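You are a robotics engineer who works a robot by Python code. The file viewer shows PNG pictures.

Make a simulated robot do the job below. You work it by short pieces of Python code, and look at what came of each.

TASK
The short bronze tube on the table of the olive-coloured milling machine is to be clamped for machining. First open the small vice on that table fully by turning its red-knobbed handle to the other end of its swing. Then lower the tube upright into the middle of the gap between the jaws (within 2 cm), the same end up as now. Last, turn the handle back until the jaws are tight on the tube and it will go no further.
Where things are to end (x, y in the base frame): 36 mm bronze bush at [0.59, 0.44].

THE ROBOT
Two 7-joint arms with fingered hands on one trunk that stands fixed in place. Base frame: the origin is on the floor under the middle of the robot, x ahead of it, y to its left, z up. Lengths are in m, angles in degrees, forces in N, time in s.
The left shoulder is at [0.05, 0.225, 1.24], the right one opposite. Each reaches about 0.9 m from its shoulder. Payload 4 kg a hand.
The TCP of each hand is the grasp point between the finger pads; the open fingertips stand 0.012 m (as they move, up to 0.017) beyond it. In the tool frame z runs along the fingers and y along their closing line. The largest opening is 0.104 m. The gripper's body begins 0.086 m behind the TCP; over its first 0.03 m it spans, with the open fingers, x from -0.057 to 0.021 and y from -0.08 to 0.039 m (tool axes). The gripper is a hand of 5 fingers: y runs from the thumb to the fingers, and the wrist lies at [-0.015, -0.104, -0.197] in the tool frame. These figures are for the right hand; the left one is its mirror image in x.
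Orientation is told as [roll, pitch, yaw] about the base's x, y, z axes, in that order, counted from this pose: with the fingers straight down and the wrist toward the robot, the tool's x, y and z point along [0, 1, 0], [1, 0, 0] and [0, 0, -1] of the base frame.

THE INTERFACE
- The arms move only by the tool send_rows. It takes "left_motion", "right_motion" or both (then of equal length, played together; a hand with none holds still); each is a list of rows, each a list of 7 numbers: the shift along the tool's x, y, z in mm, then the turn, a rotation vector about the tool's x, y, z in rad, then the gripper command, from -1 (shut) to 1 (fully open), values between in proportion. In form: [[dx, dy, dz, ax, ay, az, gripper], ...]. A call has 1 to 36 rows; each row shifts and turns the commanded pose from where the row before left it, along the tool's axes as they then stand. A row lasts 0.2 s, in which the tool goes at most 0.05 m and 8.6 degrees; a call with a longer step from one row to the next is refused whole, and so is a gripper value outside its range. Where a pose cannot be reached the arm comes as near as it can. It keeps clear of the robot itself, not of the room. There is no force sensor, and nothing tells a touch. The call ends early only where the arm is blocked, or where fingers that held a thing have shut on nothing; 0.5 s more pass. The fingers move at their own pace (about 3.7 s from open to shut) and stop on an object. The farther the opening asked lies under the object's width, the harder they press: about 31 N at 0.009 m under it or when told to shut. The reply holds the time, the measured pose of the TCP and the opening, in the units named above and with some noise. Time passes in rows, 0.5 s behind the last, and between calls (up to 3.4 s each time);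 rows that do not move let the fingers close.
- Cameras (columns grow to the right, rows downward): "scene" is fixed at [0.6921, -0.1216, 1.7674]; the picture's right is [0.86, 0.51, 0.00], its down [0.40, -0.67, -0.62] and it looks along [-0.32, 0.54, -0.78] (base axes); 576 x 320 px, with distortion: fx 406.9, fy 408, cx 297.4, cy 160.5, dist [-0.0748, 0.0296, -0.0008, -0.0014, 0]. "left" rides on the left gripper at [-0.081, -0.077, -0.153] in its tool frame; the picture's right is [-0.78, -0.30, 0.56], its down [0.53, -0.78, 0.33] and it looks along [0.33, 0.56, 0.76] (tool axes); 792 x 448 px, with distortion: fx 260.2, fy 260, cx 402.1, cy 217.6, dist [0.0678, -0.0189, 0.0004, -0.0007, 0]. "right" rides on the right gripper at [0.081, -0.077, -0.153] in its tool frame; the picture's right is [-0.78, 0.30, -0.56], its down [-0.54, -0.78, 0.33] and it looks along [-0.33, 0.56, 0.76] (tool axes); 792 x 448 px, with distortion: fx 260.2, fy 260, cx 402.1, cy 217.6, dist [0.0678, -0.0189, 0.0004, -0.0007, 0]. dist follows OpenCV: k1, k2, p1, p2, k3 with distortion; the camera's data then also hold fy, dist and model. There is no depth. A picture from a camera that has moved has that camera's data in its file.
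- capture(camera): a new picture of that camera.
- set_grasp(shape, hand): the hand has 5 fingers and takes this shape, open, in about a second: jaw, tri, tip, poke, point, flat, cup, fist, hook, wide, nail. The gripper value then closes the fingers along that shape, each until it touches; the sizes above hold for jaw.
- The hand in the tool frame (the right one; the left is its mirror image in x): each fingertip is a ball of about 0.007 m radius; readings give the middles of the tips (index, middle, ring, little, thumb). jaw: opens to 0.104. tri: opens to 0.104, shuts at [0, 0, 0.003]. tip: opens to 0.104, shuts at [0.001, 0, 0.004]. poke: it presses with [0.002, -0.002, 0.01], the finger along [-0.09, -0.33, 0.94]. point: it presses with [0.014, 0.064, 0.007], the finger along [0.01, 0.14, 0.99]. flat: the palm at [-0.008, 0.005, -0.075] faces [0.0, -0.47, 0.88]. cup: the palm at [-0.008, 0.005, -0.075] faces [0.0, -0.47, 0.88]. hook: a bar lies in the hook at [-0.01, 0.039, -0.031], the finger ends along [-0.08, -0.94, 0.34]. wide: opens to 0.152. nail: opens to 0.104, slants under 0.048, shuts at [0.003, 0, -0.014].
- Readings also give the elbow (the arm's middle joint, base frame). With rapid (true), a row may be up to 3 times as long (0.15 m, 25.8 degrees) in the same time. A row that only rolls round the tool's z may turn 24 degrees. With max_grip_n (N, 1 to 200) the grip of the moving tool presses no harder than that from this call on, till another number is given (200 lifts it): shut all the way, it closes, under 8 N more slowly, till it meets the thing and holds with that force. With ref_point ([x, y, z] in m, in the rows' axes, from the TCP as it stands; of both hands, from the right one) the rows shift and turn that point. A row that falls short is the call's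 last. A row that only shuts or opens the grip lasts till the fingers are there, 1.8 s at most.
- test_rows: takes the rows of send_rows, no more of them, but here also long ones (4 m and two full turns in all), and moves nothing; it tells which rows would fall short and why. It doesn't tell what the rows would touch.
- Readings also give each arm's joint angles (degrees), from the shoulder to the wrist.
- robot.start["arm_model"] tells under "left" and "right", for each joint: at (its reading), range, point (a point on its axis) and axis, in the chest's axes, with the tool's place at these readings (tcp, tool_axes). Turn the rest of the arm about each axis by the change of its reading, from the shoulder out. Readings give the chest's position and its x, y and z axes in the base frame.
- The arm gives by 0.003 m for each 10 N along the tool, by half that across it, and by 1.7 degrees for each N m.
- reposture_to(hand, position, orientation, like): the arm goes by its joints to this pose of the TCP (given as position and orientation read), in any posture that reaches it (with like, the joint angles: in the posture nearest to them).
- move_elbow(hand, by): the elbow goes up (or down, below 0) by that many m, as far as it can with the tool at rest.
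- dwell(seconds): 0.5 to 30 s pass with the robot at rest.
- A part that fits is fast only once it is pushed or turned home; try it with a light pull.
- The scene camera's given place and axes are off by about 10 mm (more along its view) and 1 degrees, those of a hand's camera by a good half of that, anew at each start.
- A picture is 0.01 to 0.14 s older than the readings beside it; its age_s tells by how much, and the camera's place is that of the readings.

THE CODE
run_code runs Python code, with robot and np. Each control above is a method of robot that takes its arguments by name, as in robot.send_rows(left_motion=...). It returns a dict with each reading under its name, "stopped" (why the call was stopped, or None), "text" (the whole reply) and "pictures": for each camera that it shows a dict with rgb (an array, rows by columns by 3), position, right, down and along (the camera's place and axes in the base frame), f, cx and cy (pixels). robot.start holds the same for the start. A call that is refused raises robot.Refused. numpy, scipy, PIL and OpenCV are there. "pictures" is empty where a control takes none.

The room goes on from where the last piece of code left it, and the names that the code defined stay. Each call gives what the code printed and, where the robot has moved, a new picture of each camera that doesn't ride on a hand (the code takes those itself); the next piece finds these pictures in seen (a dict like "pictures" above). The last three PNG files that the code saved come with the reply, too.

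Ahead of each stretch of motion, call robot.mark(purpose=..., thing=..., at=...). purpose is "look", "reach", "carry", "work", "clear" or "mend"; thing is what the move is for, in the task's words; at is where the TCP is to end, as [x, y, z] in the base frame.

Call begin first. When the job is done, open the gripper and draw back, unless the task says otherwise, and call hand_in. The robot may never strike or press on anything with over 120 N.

Request:
begin()

```text
The code runs in /workdir/runs/start0.
clock: 0.0
left_position: [0.399, 0.5001, 1.2054]
left_orientation: [0.0, 0.0, 28.0]
left_finger_gap: 0.1035
left_shape: jaw
left_fingertips: [[-0.006, 0.058, 0.0037], [0.011, 0.0584, 0.0036], [0.0284, 0.0601, 0.0002], [0.0427, 0.0574, -0.0185], [0.0003, -0.059, 0.0023]]
left_joint angles: [30.6, 122.1, -21.1, 118.5, 93.1, -61.7, 49.1]
left_elbow: [-0.0225, 0.5228, 1.4007]
right_position: [0.5817, -0.0003, 1.2874]
right_orientation: [0.0, 0.0, 28.0]
right_finger_gap: 0.1038
right_shape: jaw
right_fingertips: [[0.006, 0.0581, 0.0029], [-0.0109, 0.0598, 0.0035], [-0.0281, 0.0596, 0.0007], [-0.0429, 0.0564, -0.019], [-0.0006, -0.0586, 0.0022]]
right_joint angles: [92.1, 12.8, -48.7, 83.6, 62.5, -101.5, 30.9]
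right_elbow: [0.3924, -0.2894, 1.2662]
chest position: [0.0008, -0.0013, 1.2401]
chest axes: [[1.0, 0.0, 0.0], [0.0, 1.0, 0.0], [0.0, 0.0, 1.0]]
at 0 s; pictures: scene
```

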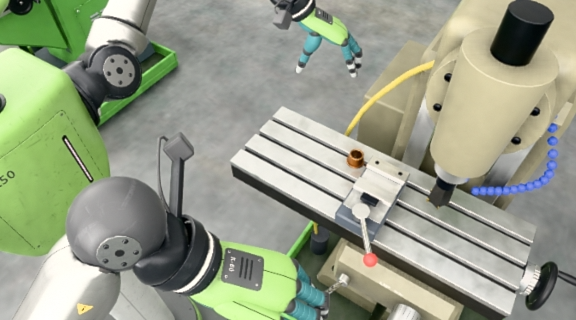

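```python
from PIL import Image
import cv2, json
print(robot.start.keys())
print(robot.start['text'])
print(robot.start['arm_model'])
P={}
for c in ['scene','left','right']:
    r=robot.capture(camera=c)
    p=r['pictures'][c]; P[c]=p
    print(c,{k:v for k,v in p.items() if k!='rgb'})
im=Image.fromarray(P['scene']['rgb']); im.crop((300,120,460,290)).resize((960,1020),Image.LANCZOS).save('s.png')
Image.fromarray(P['left']['rgb']).resize((1584,896),Image.LANCZOS).save('l.png')
Image.fromarray(P['right']['rgb']).resize((1584,896),Image.LANCZOS).save('r.png')
```

```text
dict_keys(['stopped', 'text', 'clock', 'left_position', 'left_orientation', 'left_finger_gap', 'left_shape', 'left_fingertips', 'left_joint angles', 'left_elbow', 'right_position', 'right_orientation', 'right_finger_gap', 'right_shape', 'right_fingertips', 'right_joint angles', 'right_elbow', 'chest position', 'chest axes', 'pictures', 'arm_model'])
clock: 0.0
left_position: [0.399, 0.5001, 1.2054]
left_orientation: [0.0, 0.0, 28.0]
left_finger_gap: 0.1035
left_shape: jaw
left_fingertips: [[-0.006, 0.058, 0.0037], [0.011, 0.0584, 0.0036], [0.0284, 0.0601, 0.0002], [0.0427, 0.0574, -0.0185], [0.0003, -0.059, 0.0023]]
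left_joint angles: [30.6, 122.1, -21.1, 118.5, 93.1, -61.7, 49.1]
left_elbow: [-0.0225, 0.5228, 1.4007]
right_position: [0.5817, -0.0003, 1.2874]
right_orientation: [0.0, 0.0, 28.0]
right_finger_gap: 0.1038
right_shape: jaw
right_fingertips: [[0.006, 0.0581, 0.0029], [-0.0109, 0.0598, 0.0035], [-0.0281, 0.0596, 0.0007], [-0.0429, 0.0564, -0.019], [-0.0006, -0.0586, 0.0022]]
right_joint angles: [92.1, 12.8, -48.7, 83.6, 62.5, -101.5, 30.9]
right_elbow: [0.3924, -0.2894, 1.2662]
chest position: [0.0008, -0.0013, 1.2401]
chest axes: [[1.0, 0.0, 0.0], [0.0, 1.0, 0.0], [0.0, 0.0, 1.0]]
{'left': {'at': [30.58, 122.07, -21.12, 118.54, 93.12, -61.66, 49.13], 'range': [[-66.0, 170.0], [-23.0, 147.0], [-147.0, 147.0], [2.0, 144.0], [-164.0, 164.0], [-115.0, 115.0], [-172.0, 172.0]], 'point': [[0.05, 0.155, 0.0], [0.05, 0.225, 0.0], [0.0216, 0.314, 0.048], [-0.0254, 0.5254, 0.1642], [0.0816, 0.5171, 0.1709], [0.2995, 0.464, 0.1636], [0.3287, 0.4795, 0.1196]], 'axis': [[0.0, -1.0, 0.0], [0.8609, 0.0, 0.5088], [0.2701, -0.8474, -0.4571], [0.092, 0.4953, -0.8638], [-0.971, 0.2369, 0.0324], [-0.2254, -0.8615, -0.455], [-0.5312, -0.2828, 0.7987]], 'slides': [False, False, False, False, False, False, False], 'tcp': [0.3987, 0.4998, -0.0337], 'tool_axes': [[-0.4702, 0.8826, -0.0002], [0.8826, 0.4702, -0.0001], [0.0, -0.0002, -1.0]]}, 'right': {'at': [92.06, 12.82, -48.68, 83.58, 62.53, -101.51, 30.85], 'range': [[-66.0, 170.0], [-23.0, 147.0], [-147.0, 147.0], [2.0, 144.0], [-164.0, 164.0], [-115.0, 115.0], [-172.0, 172.0]], 'point': [[0.05, -0.155, 0.0], [0.05, -0.225, 0.0], [0.1523, -0.2483, 0.0037], [0.3939, -0.288, 0.0256], [0.4395, -0.2199, 0.0951], [0.4958, -0.0622, 0.2444], [0.525, -0.0466, 0.2005]], 'axis': [[0.0, -1.0, 0.0], [0.0359, 0.0, -0.9994], [0.9744, -0.222, 0.035], [-0.1734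, -0.6438, 0.7452], [0.2509, 0.7028, 0.6656], [0.765, -0.5653, 0.3086], [0.5312, 0.2829, -0.7986]], 'slides': [False, False, False, False, False, False, False], 'tcp': [0.5809, 0.0002, 0.0472], 'tool_axes': [[-0.4699, 0.8827, 0.0001], [0.8827, 0.4699, 0.0], [0.0, 0.0001, -1.0]]}}
scene {'position': array([ 0.6921, -0.1216,  1.7674]), 'right': array([0.8613, 0.5081, 0.    ]), 'down': array([ 0.397 , -0.673 , -0.6241]), 'along': array([-0.3171,  0.5376, -0.7813]), 'f': 406.9, 'cx': 297.4, 'cy': 160.5, 'fy': 408.0, 'dist': array([-0.0748,  0.0296, -0.0008, -0.0014,  0.    ]), 'model': 'radial', 'age_s': 0.036}
left {'position': array([0.3692, 0.3921, 1.3593]), 'right': array([ 0.1029, -0.8237, -0.5576]), 'down': array([-0.9375,  0.1072, -0.3313]), 'along': array([ 0.3326,  0.5569, -0.7611]), 'f': 260.2, 'cx': 402.1, 'cy': 217.6, 'fy': 260.0, 'dist': array([ 0.0678, -0.0189,  0.0004, -0.0007,  0.    ]), 'model': 'radial', 'age_s': 0.029}
right {'position': array([0.4736, 0.0362, 1.4398]), 'right': array([ 0.6266, -0.5441,  0.5578]), 'down': array([-0.4332, -0.8383, -0.331 ]), 'along': array([ 0.6478, -0.0342, -0.761 ]), 'f': 260.2, 'cx': 402.1, 'cy': 217.6, 'fy': 260.0, 'dist': array([ 0.0678, -0.0189,  0.0004, -0.0007,  0.    ]), 'model': 'radial', 'age_s': 0.041}
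at 0 s; pictures: s.png, l.png, r.png
```

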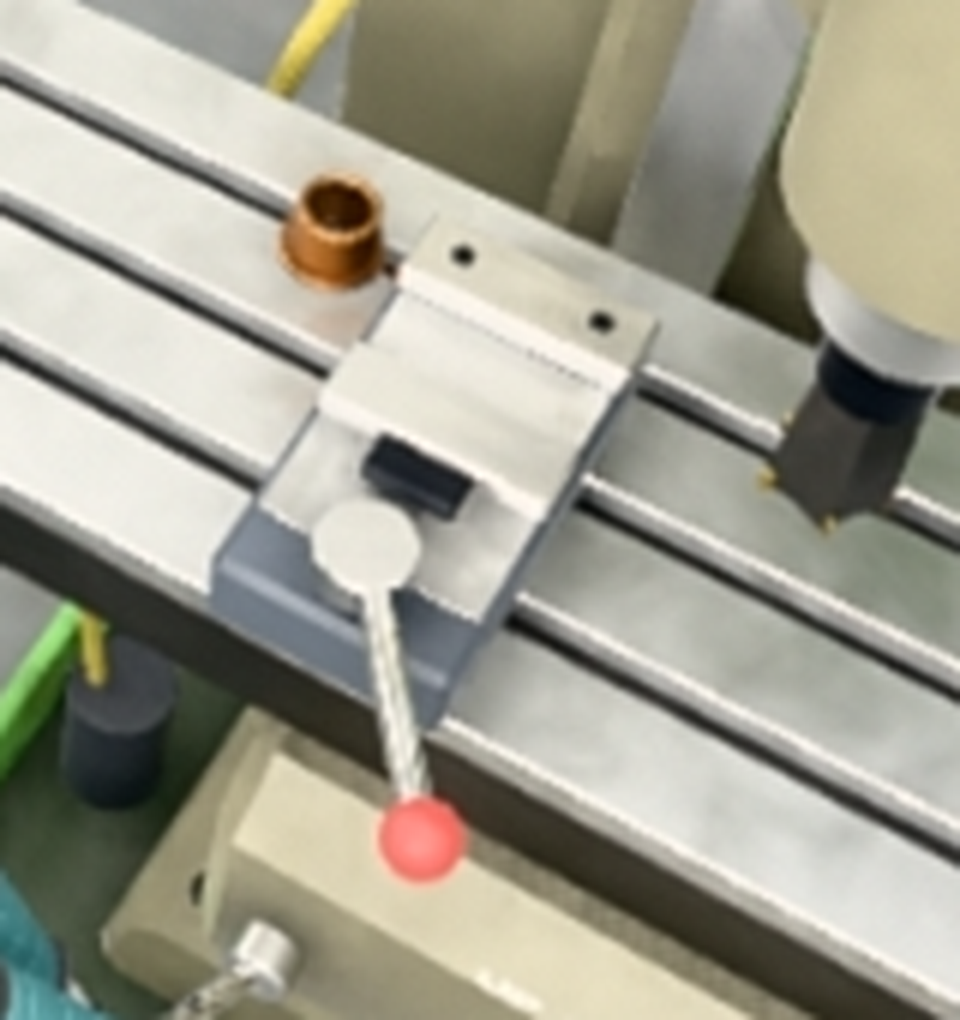

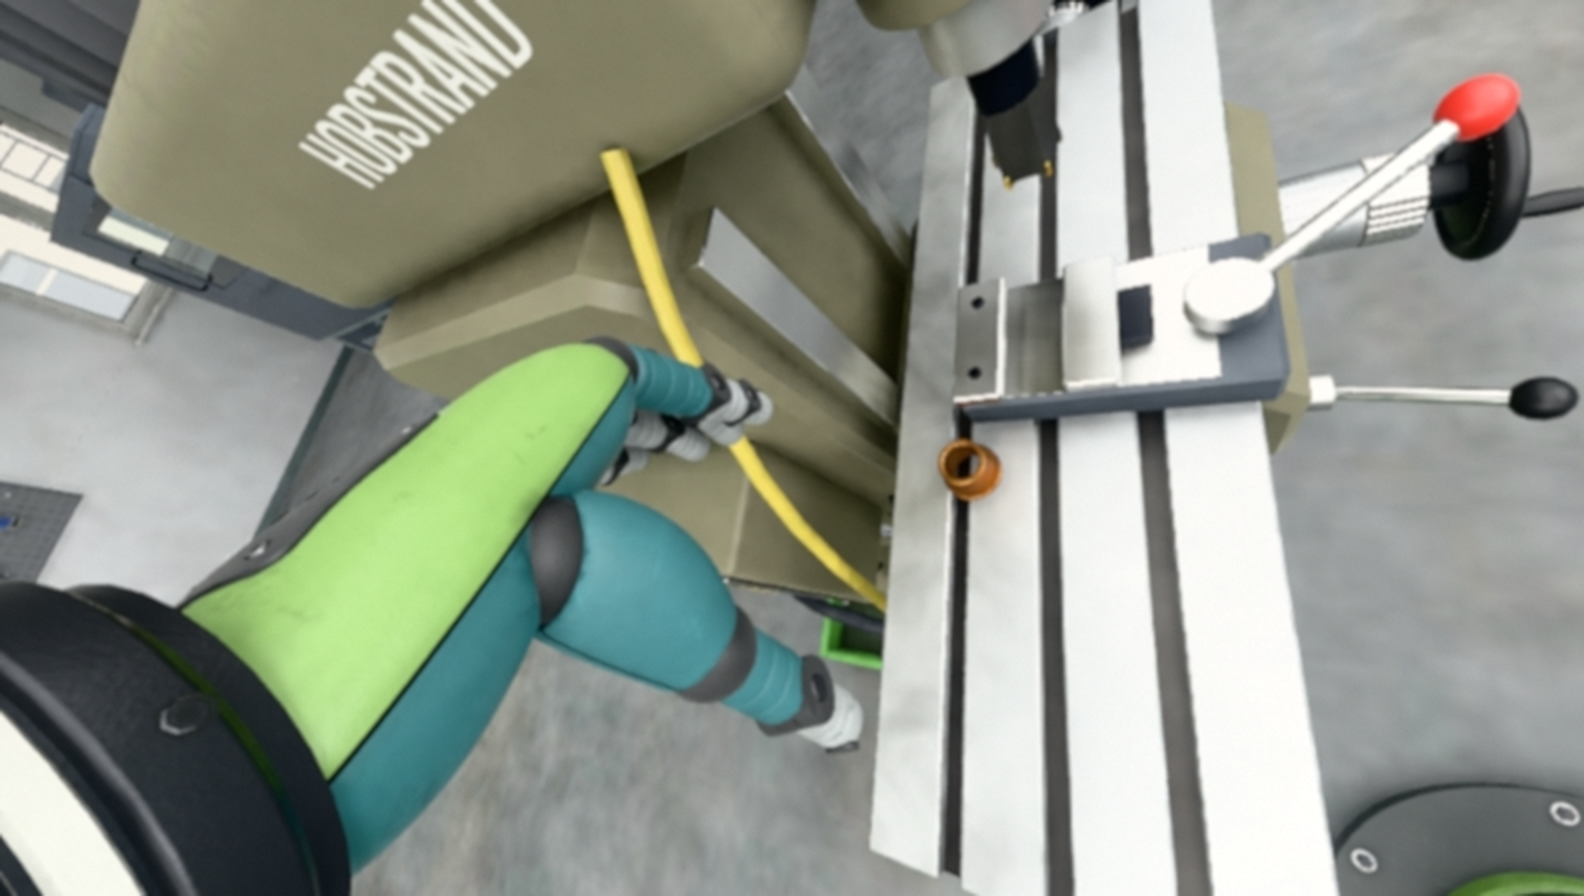

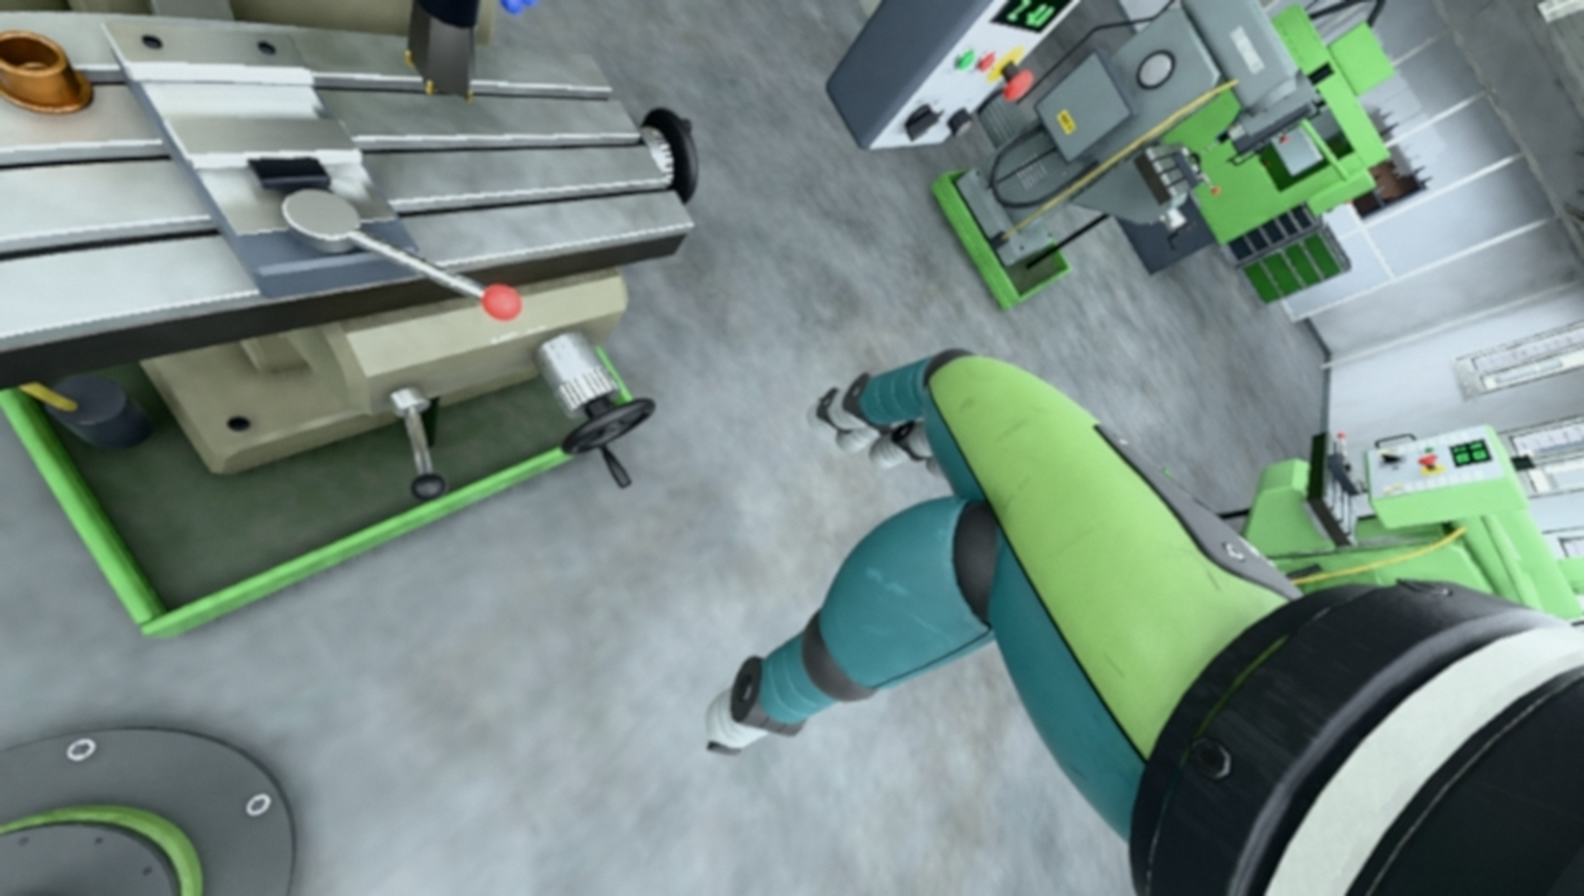

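```python
from PIL import ImageDraw
def cap(c,n=6):
    ps=[robot.capture(camera=c)['pictures'][c] for _ in range(n)]
    p=dict(ps[-1]); p['rgb']=np.mean([q['rgb'].astype(float) for q in ps],0).round().astype(np.uint8)
    for k in ['position','right','down','along']: p[k]=np.mean([q[k] for q in ps],0)
    return p
def crop(p,box,s,fn,step=10,pts=None):
    im=Image.fromarray(p['rgb']).crop(box).resize(((box[2]-box[0])*s,(box[3]-box[1])*s),Image.BICUBIC)
    d=ImageDraw.Draw(im)
    for x in range((box[0]//step+1)*step,box[2],step):
        X=(x-box[0]+.5)*s; d.line([(X,0),(X,8)],fill=(255,0,255)); d.text((X+2,8),str(x),fill=(255,0,255))
        for y in range((box[1]//step+1)*step,box[3],step):
            Y=(y-box[1]+.5)*s; d.ellipse([X-1,Y-1,X+1,Y+1],fill=(255,0,255))
    for y in range((box[1]//step+1)*step,box[3],step):
        Y=(y-box[1]+.5)*s; d.line([(0,Y),(8,Y)],fill=(255,0,255)); d.text((10,Y-4),str(y),fill=(255,0,255))
    if pts is not None:
        for u in pts:
            X=(u[0]-box[0]+.5)*s;Y=(u[1]-box[1]+.5)*s; d.ellipse([X-1.5,Y-1.5,X+1.5,Y+1.5],fill=(0,255,0))
    im.save(fn)
P0={c:cap(c) for c in ['scene','left','right']}
crop(P0['scene'],(325,135,455,275),8,'s.png')
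crop(P0['left'],(455,20,775,265),5,'l.png')
crop(P0['right'],(0,0,280,175),5,'r.png')
```

```text
at 0 s; pictures: s.png, l.png, r.png
```

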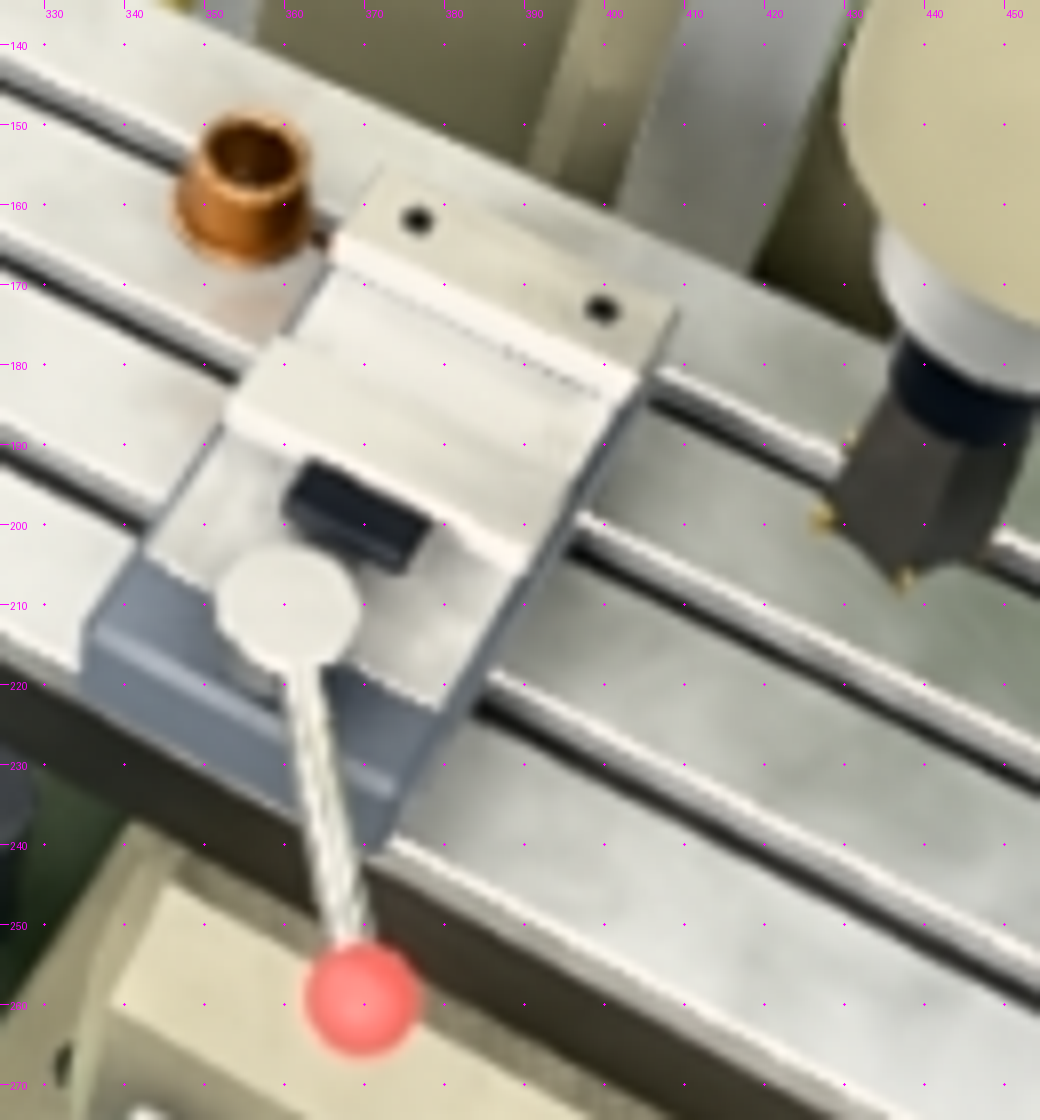

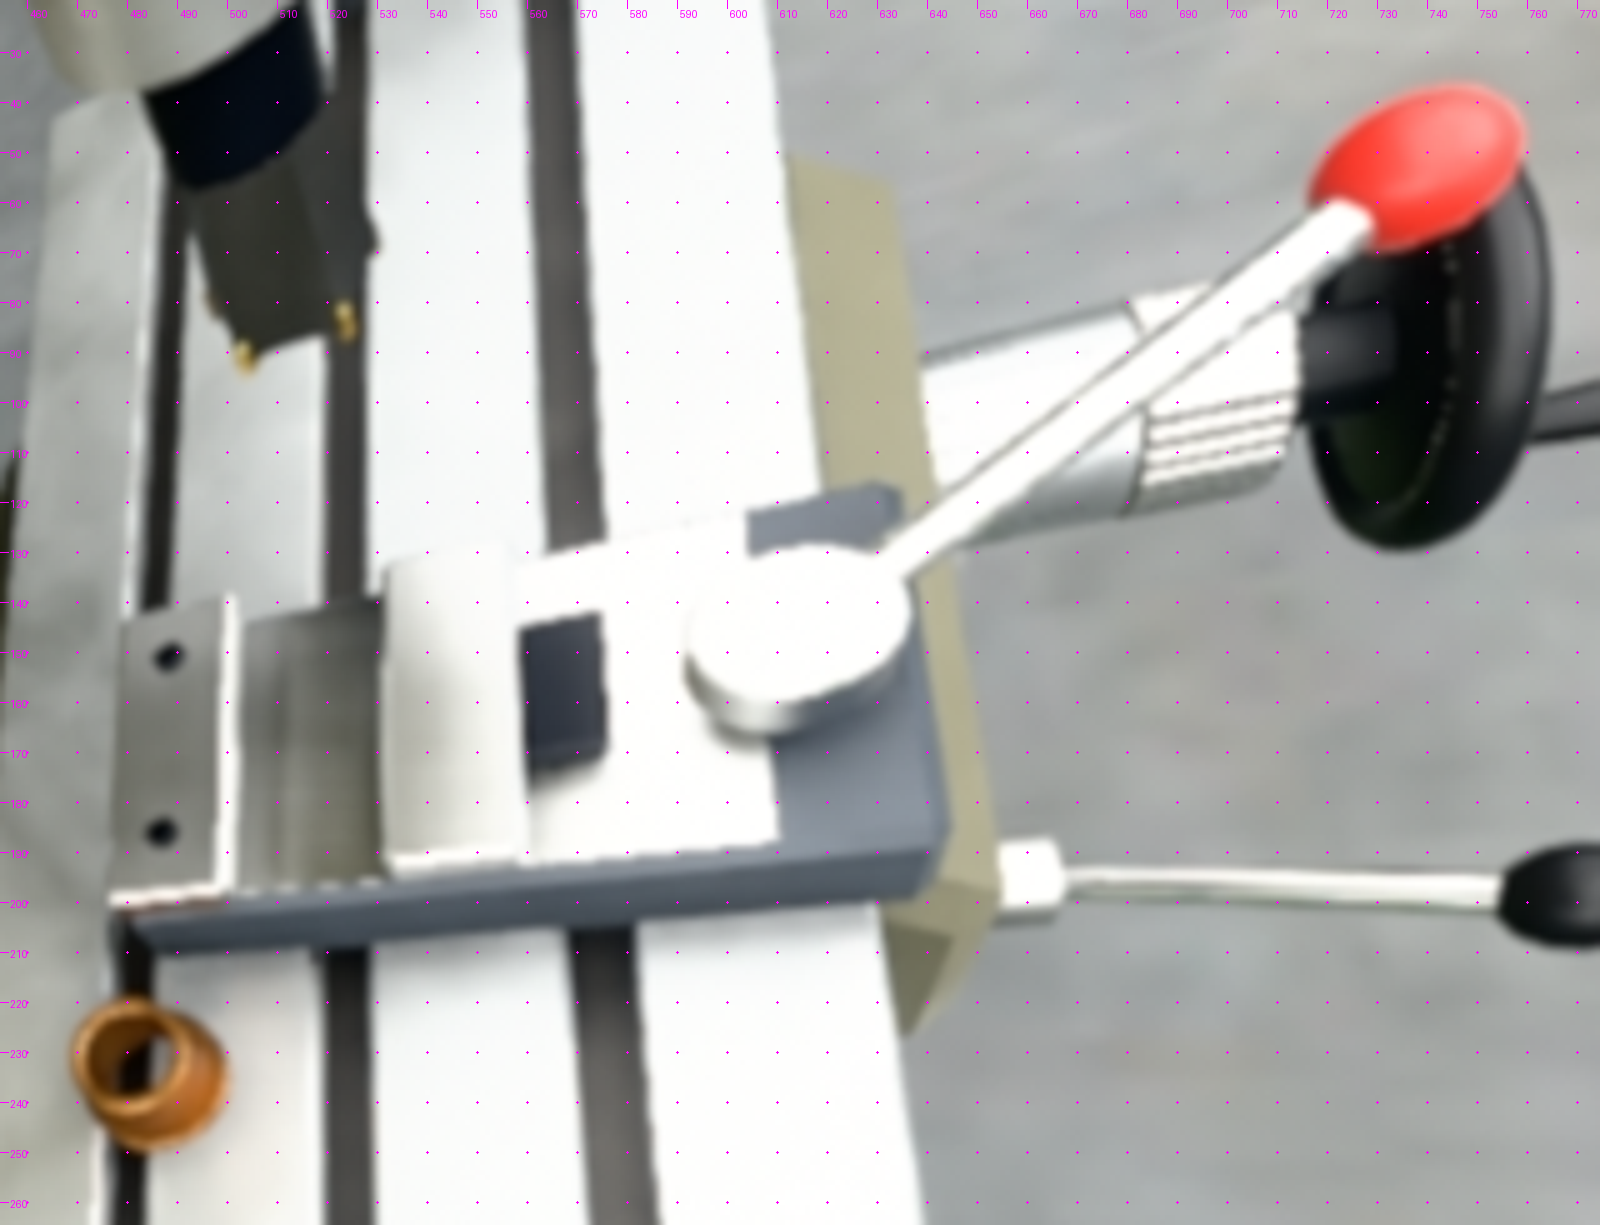

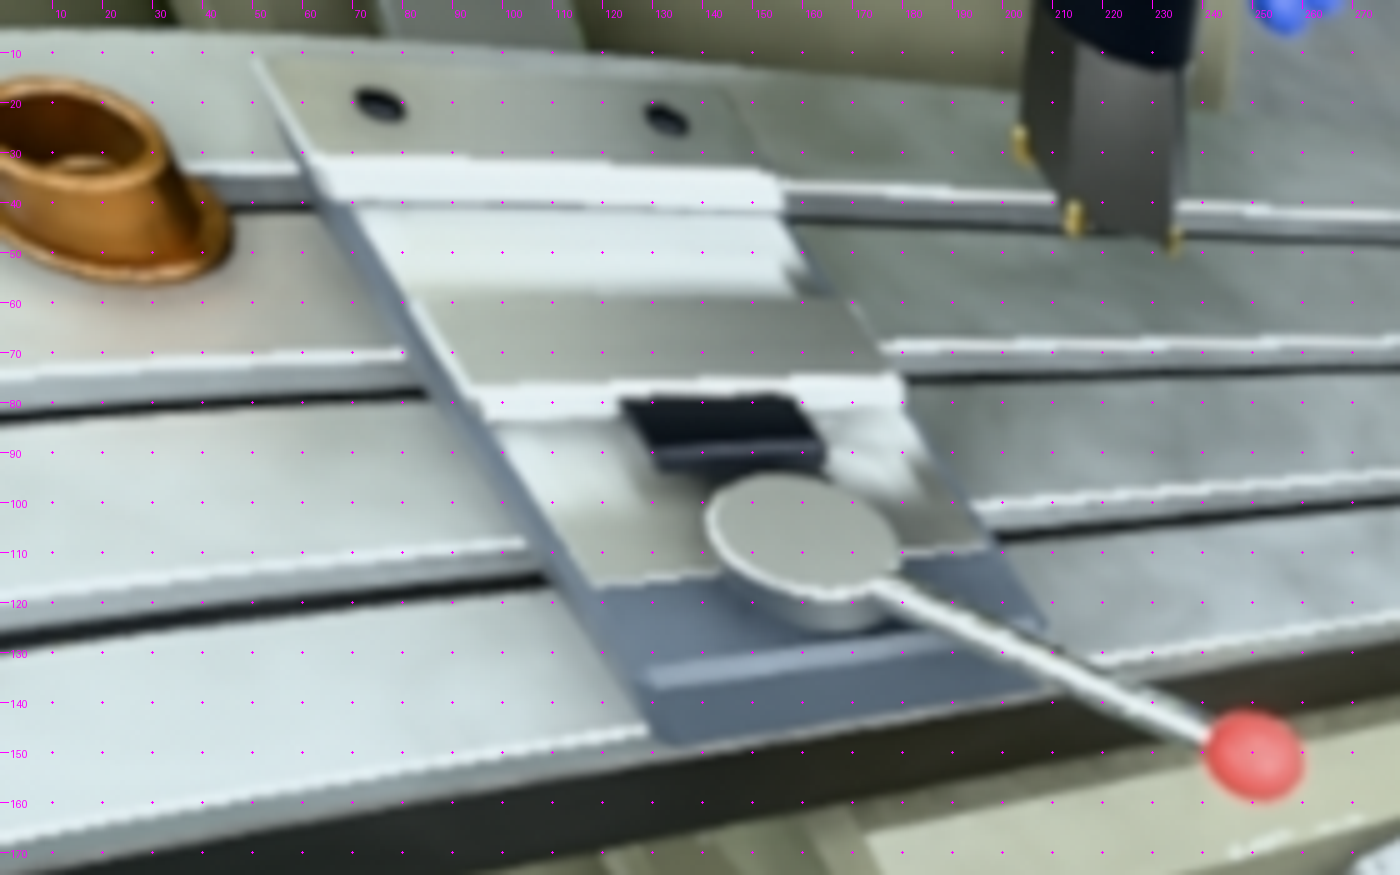

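```python
from scipy.spatial.transform import Rotation as Rot
from scipy.optimize import least_squares
np.set_printoptions(precision=4,suppress=True,linewidth=160)
def camRT(p,corr=None):
    R=np.array([p['right'],p['down'],p['along']]).T
    u,s,vt=np.linalg.svd(R); R=u@vt
    t=np.array(p['position'])
    if corr is not None:
        t=t+R@corr[:3]; R=R@Rot.from_rotvec(corr[3:]).as_matrix()
    return R,t
def K(p): return np.array([[p['f'],0,p['cx']],[0,p['fy'],p['cy']],[0,0,1]])
def proj(p,X,corr=None):
    R,t=camRT(p,corr); X=np.atleast_2d(X); Xc=(X-t)@R
    return cv2.projectPoints(Xc.astype(float),np.zeros(3),np.zeros(3),K(p),np.array(p['dist']))[0].reshape(-1,2)
def ray(p,uv,corr=None):
    R,t=camRT(p,corr)
    n=cv2.undistortPointsIter(np.array([[uv]],float),K(p),np.array(p['dist']),None,None,(3,100,1e-9)).ravel()
    d=R@np.array([n[0],n[1],1]); return t,d/np.linalg.norm(d)
def onz(p,uv,z,corr=None):
    t,d=ray(p,uv,corr); return t+d*(z-t[2])/d[2]
def tri(rs):
    A=sum(np.eye(3)-np.outer(d,d) for t,d in rs); b=sum((np.eye(3)-np.outer(d,d))@t for t,d in rs)
    X=np.linalg.solve(A,b); return X,[np.linalg.norm(np.cross(X-t,d)) for t,d in rs]
F={
'knob':{'scene':(369.7,259.3),'left':(737.5,52.8),'right':(250.5,150.6)},
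'hub':{'scene':(360.3,210.6),'left':(614,144.3),'right':(160,106.7)},
'boltL':{'scene':(376.6,161.9),'left':(486.8,185.9),'right':(75.6,20.5)},
'boltR':{'scene':(399.7,173.0),'left':(488.2,150.8),'right':(132.9,23.5)},
'tubetop':{'scene':(356.2,154.0),'left':(480.8,230.7),'right':(12,26)},
'bedNL':{'scene':(342.3,203.3),'left':(610.3,187.8),'right':(118.3,117.2)},
'bedNR':{'scene':(379.3,223.4),'left':(603.8,121.8),'right':(197.5,109)},
'fixFL':{'scene':(372.3,155.3),'left':(476.5,198.3),'right':(50.5,11)},
'fixFR':{'scene':(409,173),'left':(478.5,143.5),'right':(144.5,17)},
'fixNL':{'scene':(366,163.2),'left':(498.5,197),'right':(62,30.5)},
'fixNR':{'scene':(404,181.7),'left':(500,138.7),'right':(154,34)},
'movFL':{'scene':(359,176.5),'left':(532,190.7),'right':(82.5,59)},
'movFR':{'left':(532,133.5),'right':(169.5,59)},
'movNL':{'scene':(352.3,185),'right':(93.5,76.5)},
'movNR':{'scene':(390.5,204.5),'right':(179.5,74.3)},
}
for k,v in F.items():
    X,e=tri([ray(P0[c],uv) for c,uv in v.items()]); print(k,X,np.array(e))
def ori2R(o):
    return Rot.from_euler('xyz',o,degrees=True).as_matrix()@np.array([[0,1,0],[1,0,0],[0,0,-1.]])
S=robot.start
def tips(S,h): return np.array(S[h+'_position'])+np.array(S[h+'_fingertips'])@ori2R(S[h+'_orientation']).T
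crop(P0['scene'],(280,20,380,100),10,'s.png',pts=proj(P0['scene'],tips(S,'left')))
crop(P0['left'],(280,160,460,400),5,'l.png',pts=proj(P0['left'],tips(S,'left')))
crop(P0['right'],(330,160,510,400),5,'r.png',pts=proj(P0['right'],tips(S,'right')))
```

```text
knob [0.6436 0.2486 1.019 ] [0.0046 0.0057 0.0061]
hub [0.5777 0.3501 1.0051] [0.0052 0.0059 0.0063]
boltL [0.5539 0.4968 1.0002] [0.0063 0.0074 0.0085]
boltR [0.6143 0.494  1.0007] [0.0057 0.0079 0.0087]
tubetop [0.4936 0.5159 0.9725] [0.0063 0.0064 0.0076]
bedNL [0.532  0.358  0.9845] [0.0068 0.0059 0.0077]
bedNR [0.6249 0.3534 0.9859] [0.0052 0.0067 0.0071]
fixFL [0.5362 0.5124 0.9989] [0.0061 0.0079 0.0081]
fixFR [0.634  0.5089 0.9984] [0.0062 0.009  0.0088]
fixNL [0.5337 0.4808 0.9995] [0.0067 0.0069 0.0081]
fixNR [0.6318 0.4768 0.9996] [0.0051 0.0076 0.008 ]
movFL [0.5357 0.4375 0.9982] [0.0065 0.0074 0.0077]
movFR [0.6374 0.4381 0.9861] [0.0045 0.0045]
movNL [0.5318 0.3923 1.0157] [0.0047 0.0047]
movNR [0.6252 0.3953 1.006 ] [0.0039 0.0039]
at 0 s; pictures: s.png, l.png, r.png
```

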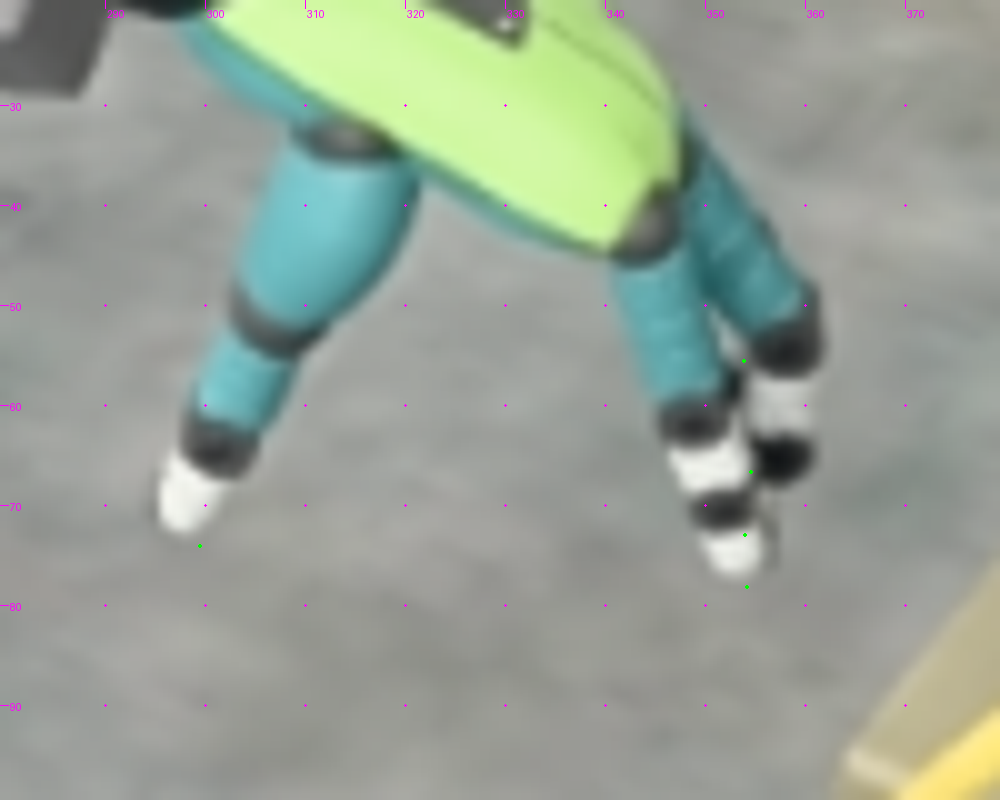

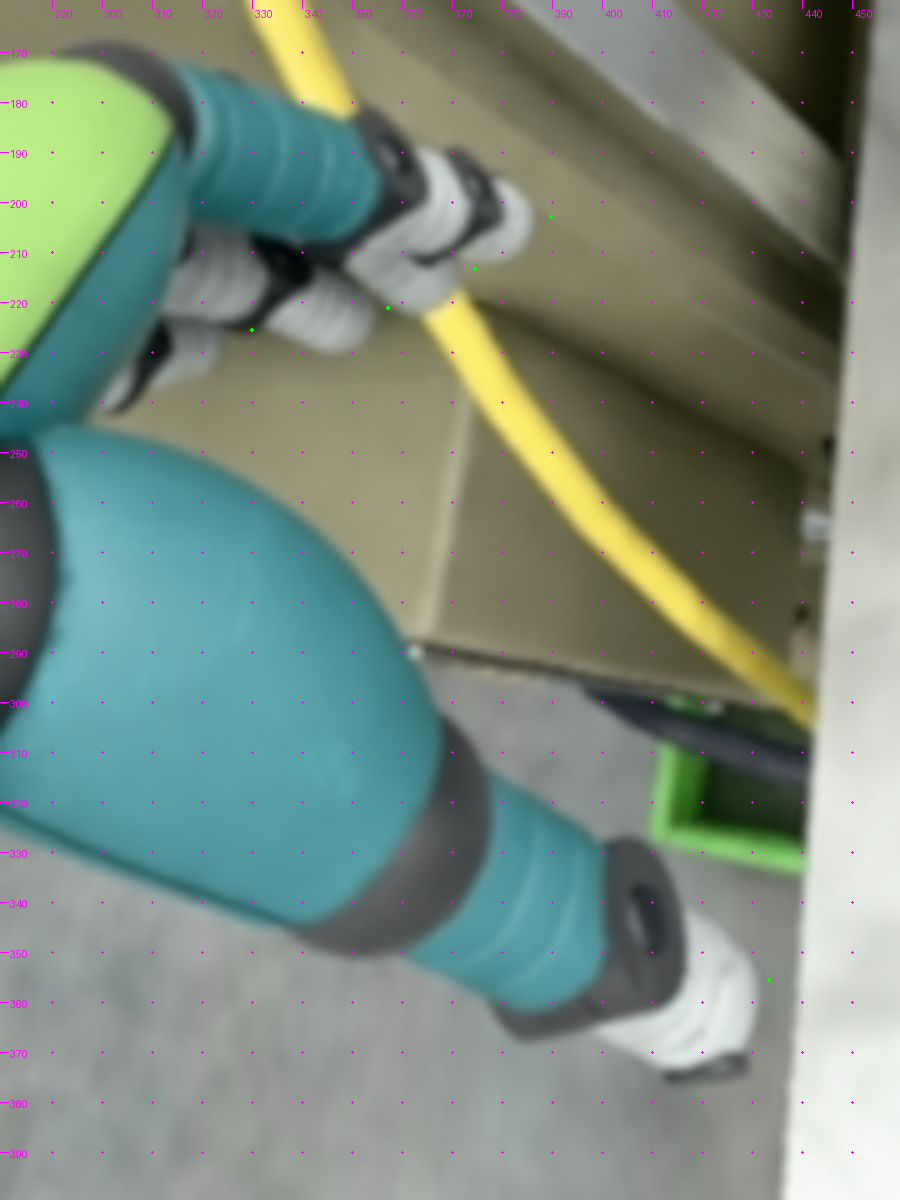

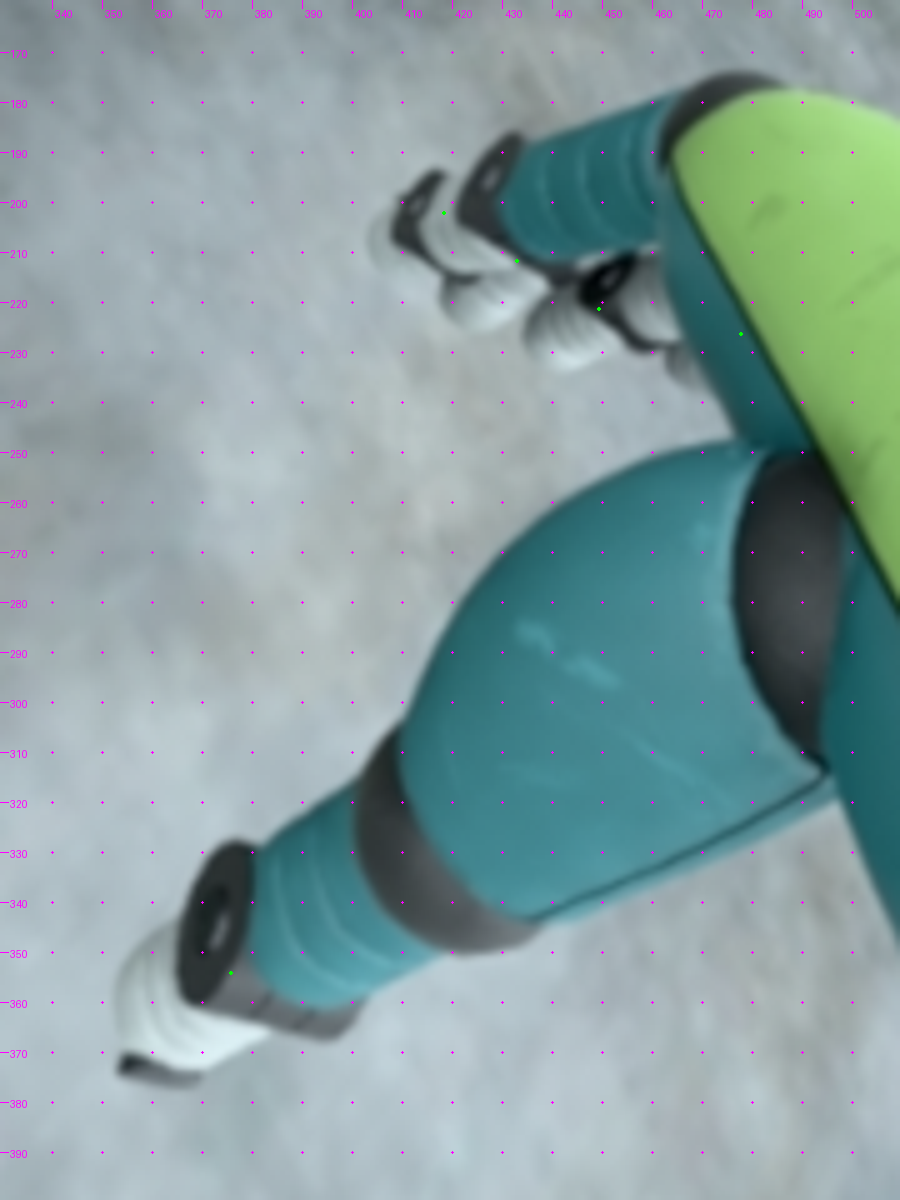

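```python
TL=np.array([[-0.006,0.0585,0.0033],[0.011,0.059,0.0036],[0.028,0.06,0.0003],[0.043,0.057,-0.019],[0,-0.0593,0.0022]])
TR=TL*[-1,1,1]
wl=np.array(S['left_position'])+TL@ori2R(S['left_orientation']).T
wr=np.array(S['right_position'])+TR@ori2R(S['right_orientation']).T
known=[('left',P0['left'],wl[0],(377.5,203.5)),('left',P0['left'],wl[1],(363,213.5)),('left',P0['left'],wl[2],(346,221.5)),('left',P0['left'],wl[4],(419,359)),
('right',P0['right'],wr[0],(411.3,207)),('right',P0['right'],wr[1],(425.5,217)),('right',P0['right'],wr[2],(442.7,225)),('right',P0['right'],wr[4],(364.5,360)),
('scene',P0['scene'],wl[4],(297.6,69.7)),('scene',P0['scene'],wl[0],(352.9,74.3))]
crop(P0['scene'],(220,90,576,320),4,'s.png',step=20)
crop(P0['left'],(420,0,792,448),3,'l.png',step=20)
crop(P0['right'],(0,0,400,330),4,'r.png',step=20)
```

```text
at 0 s; pictures: s.png, l.png, r.png
```

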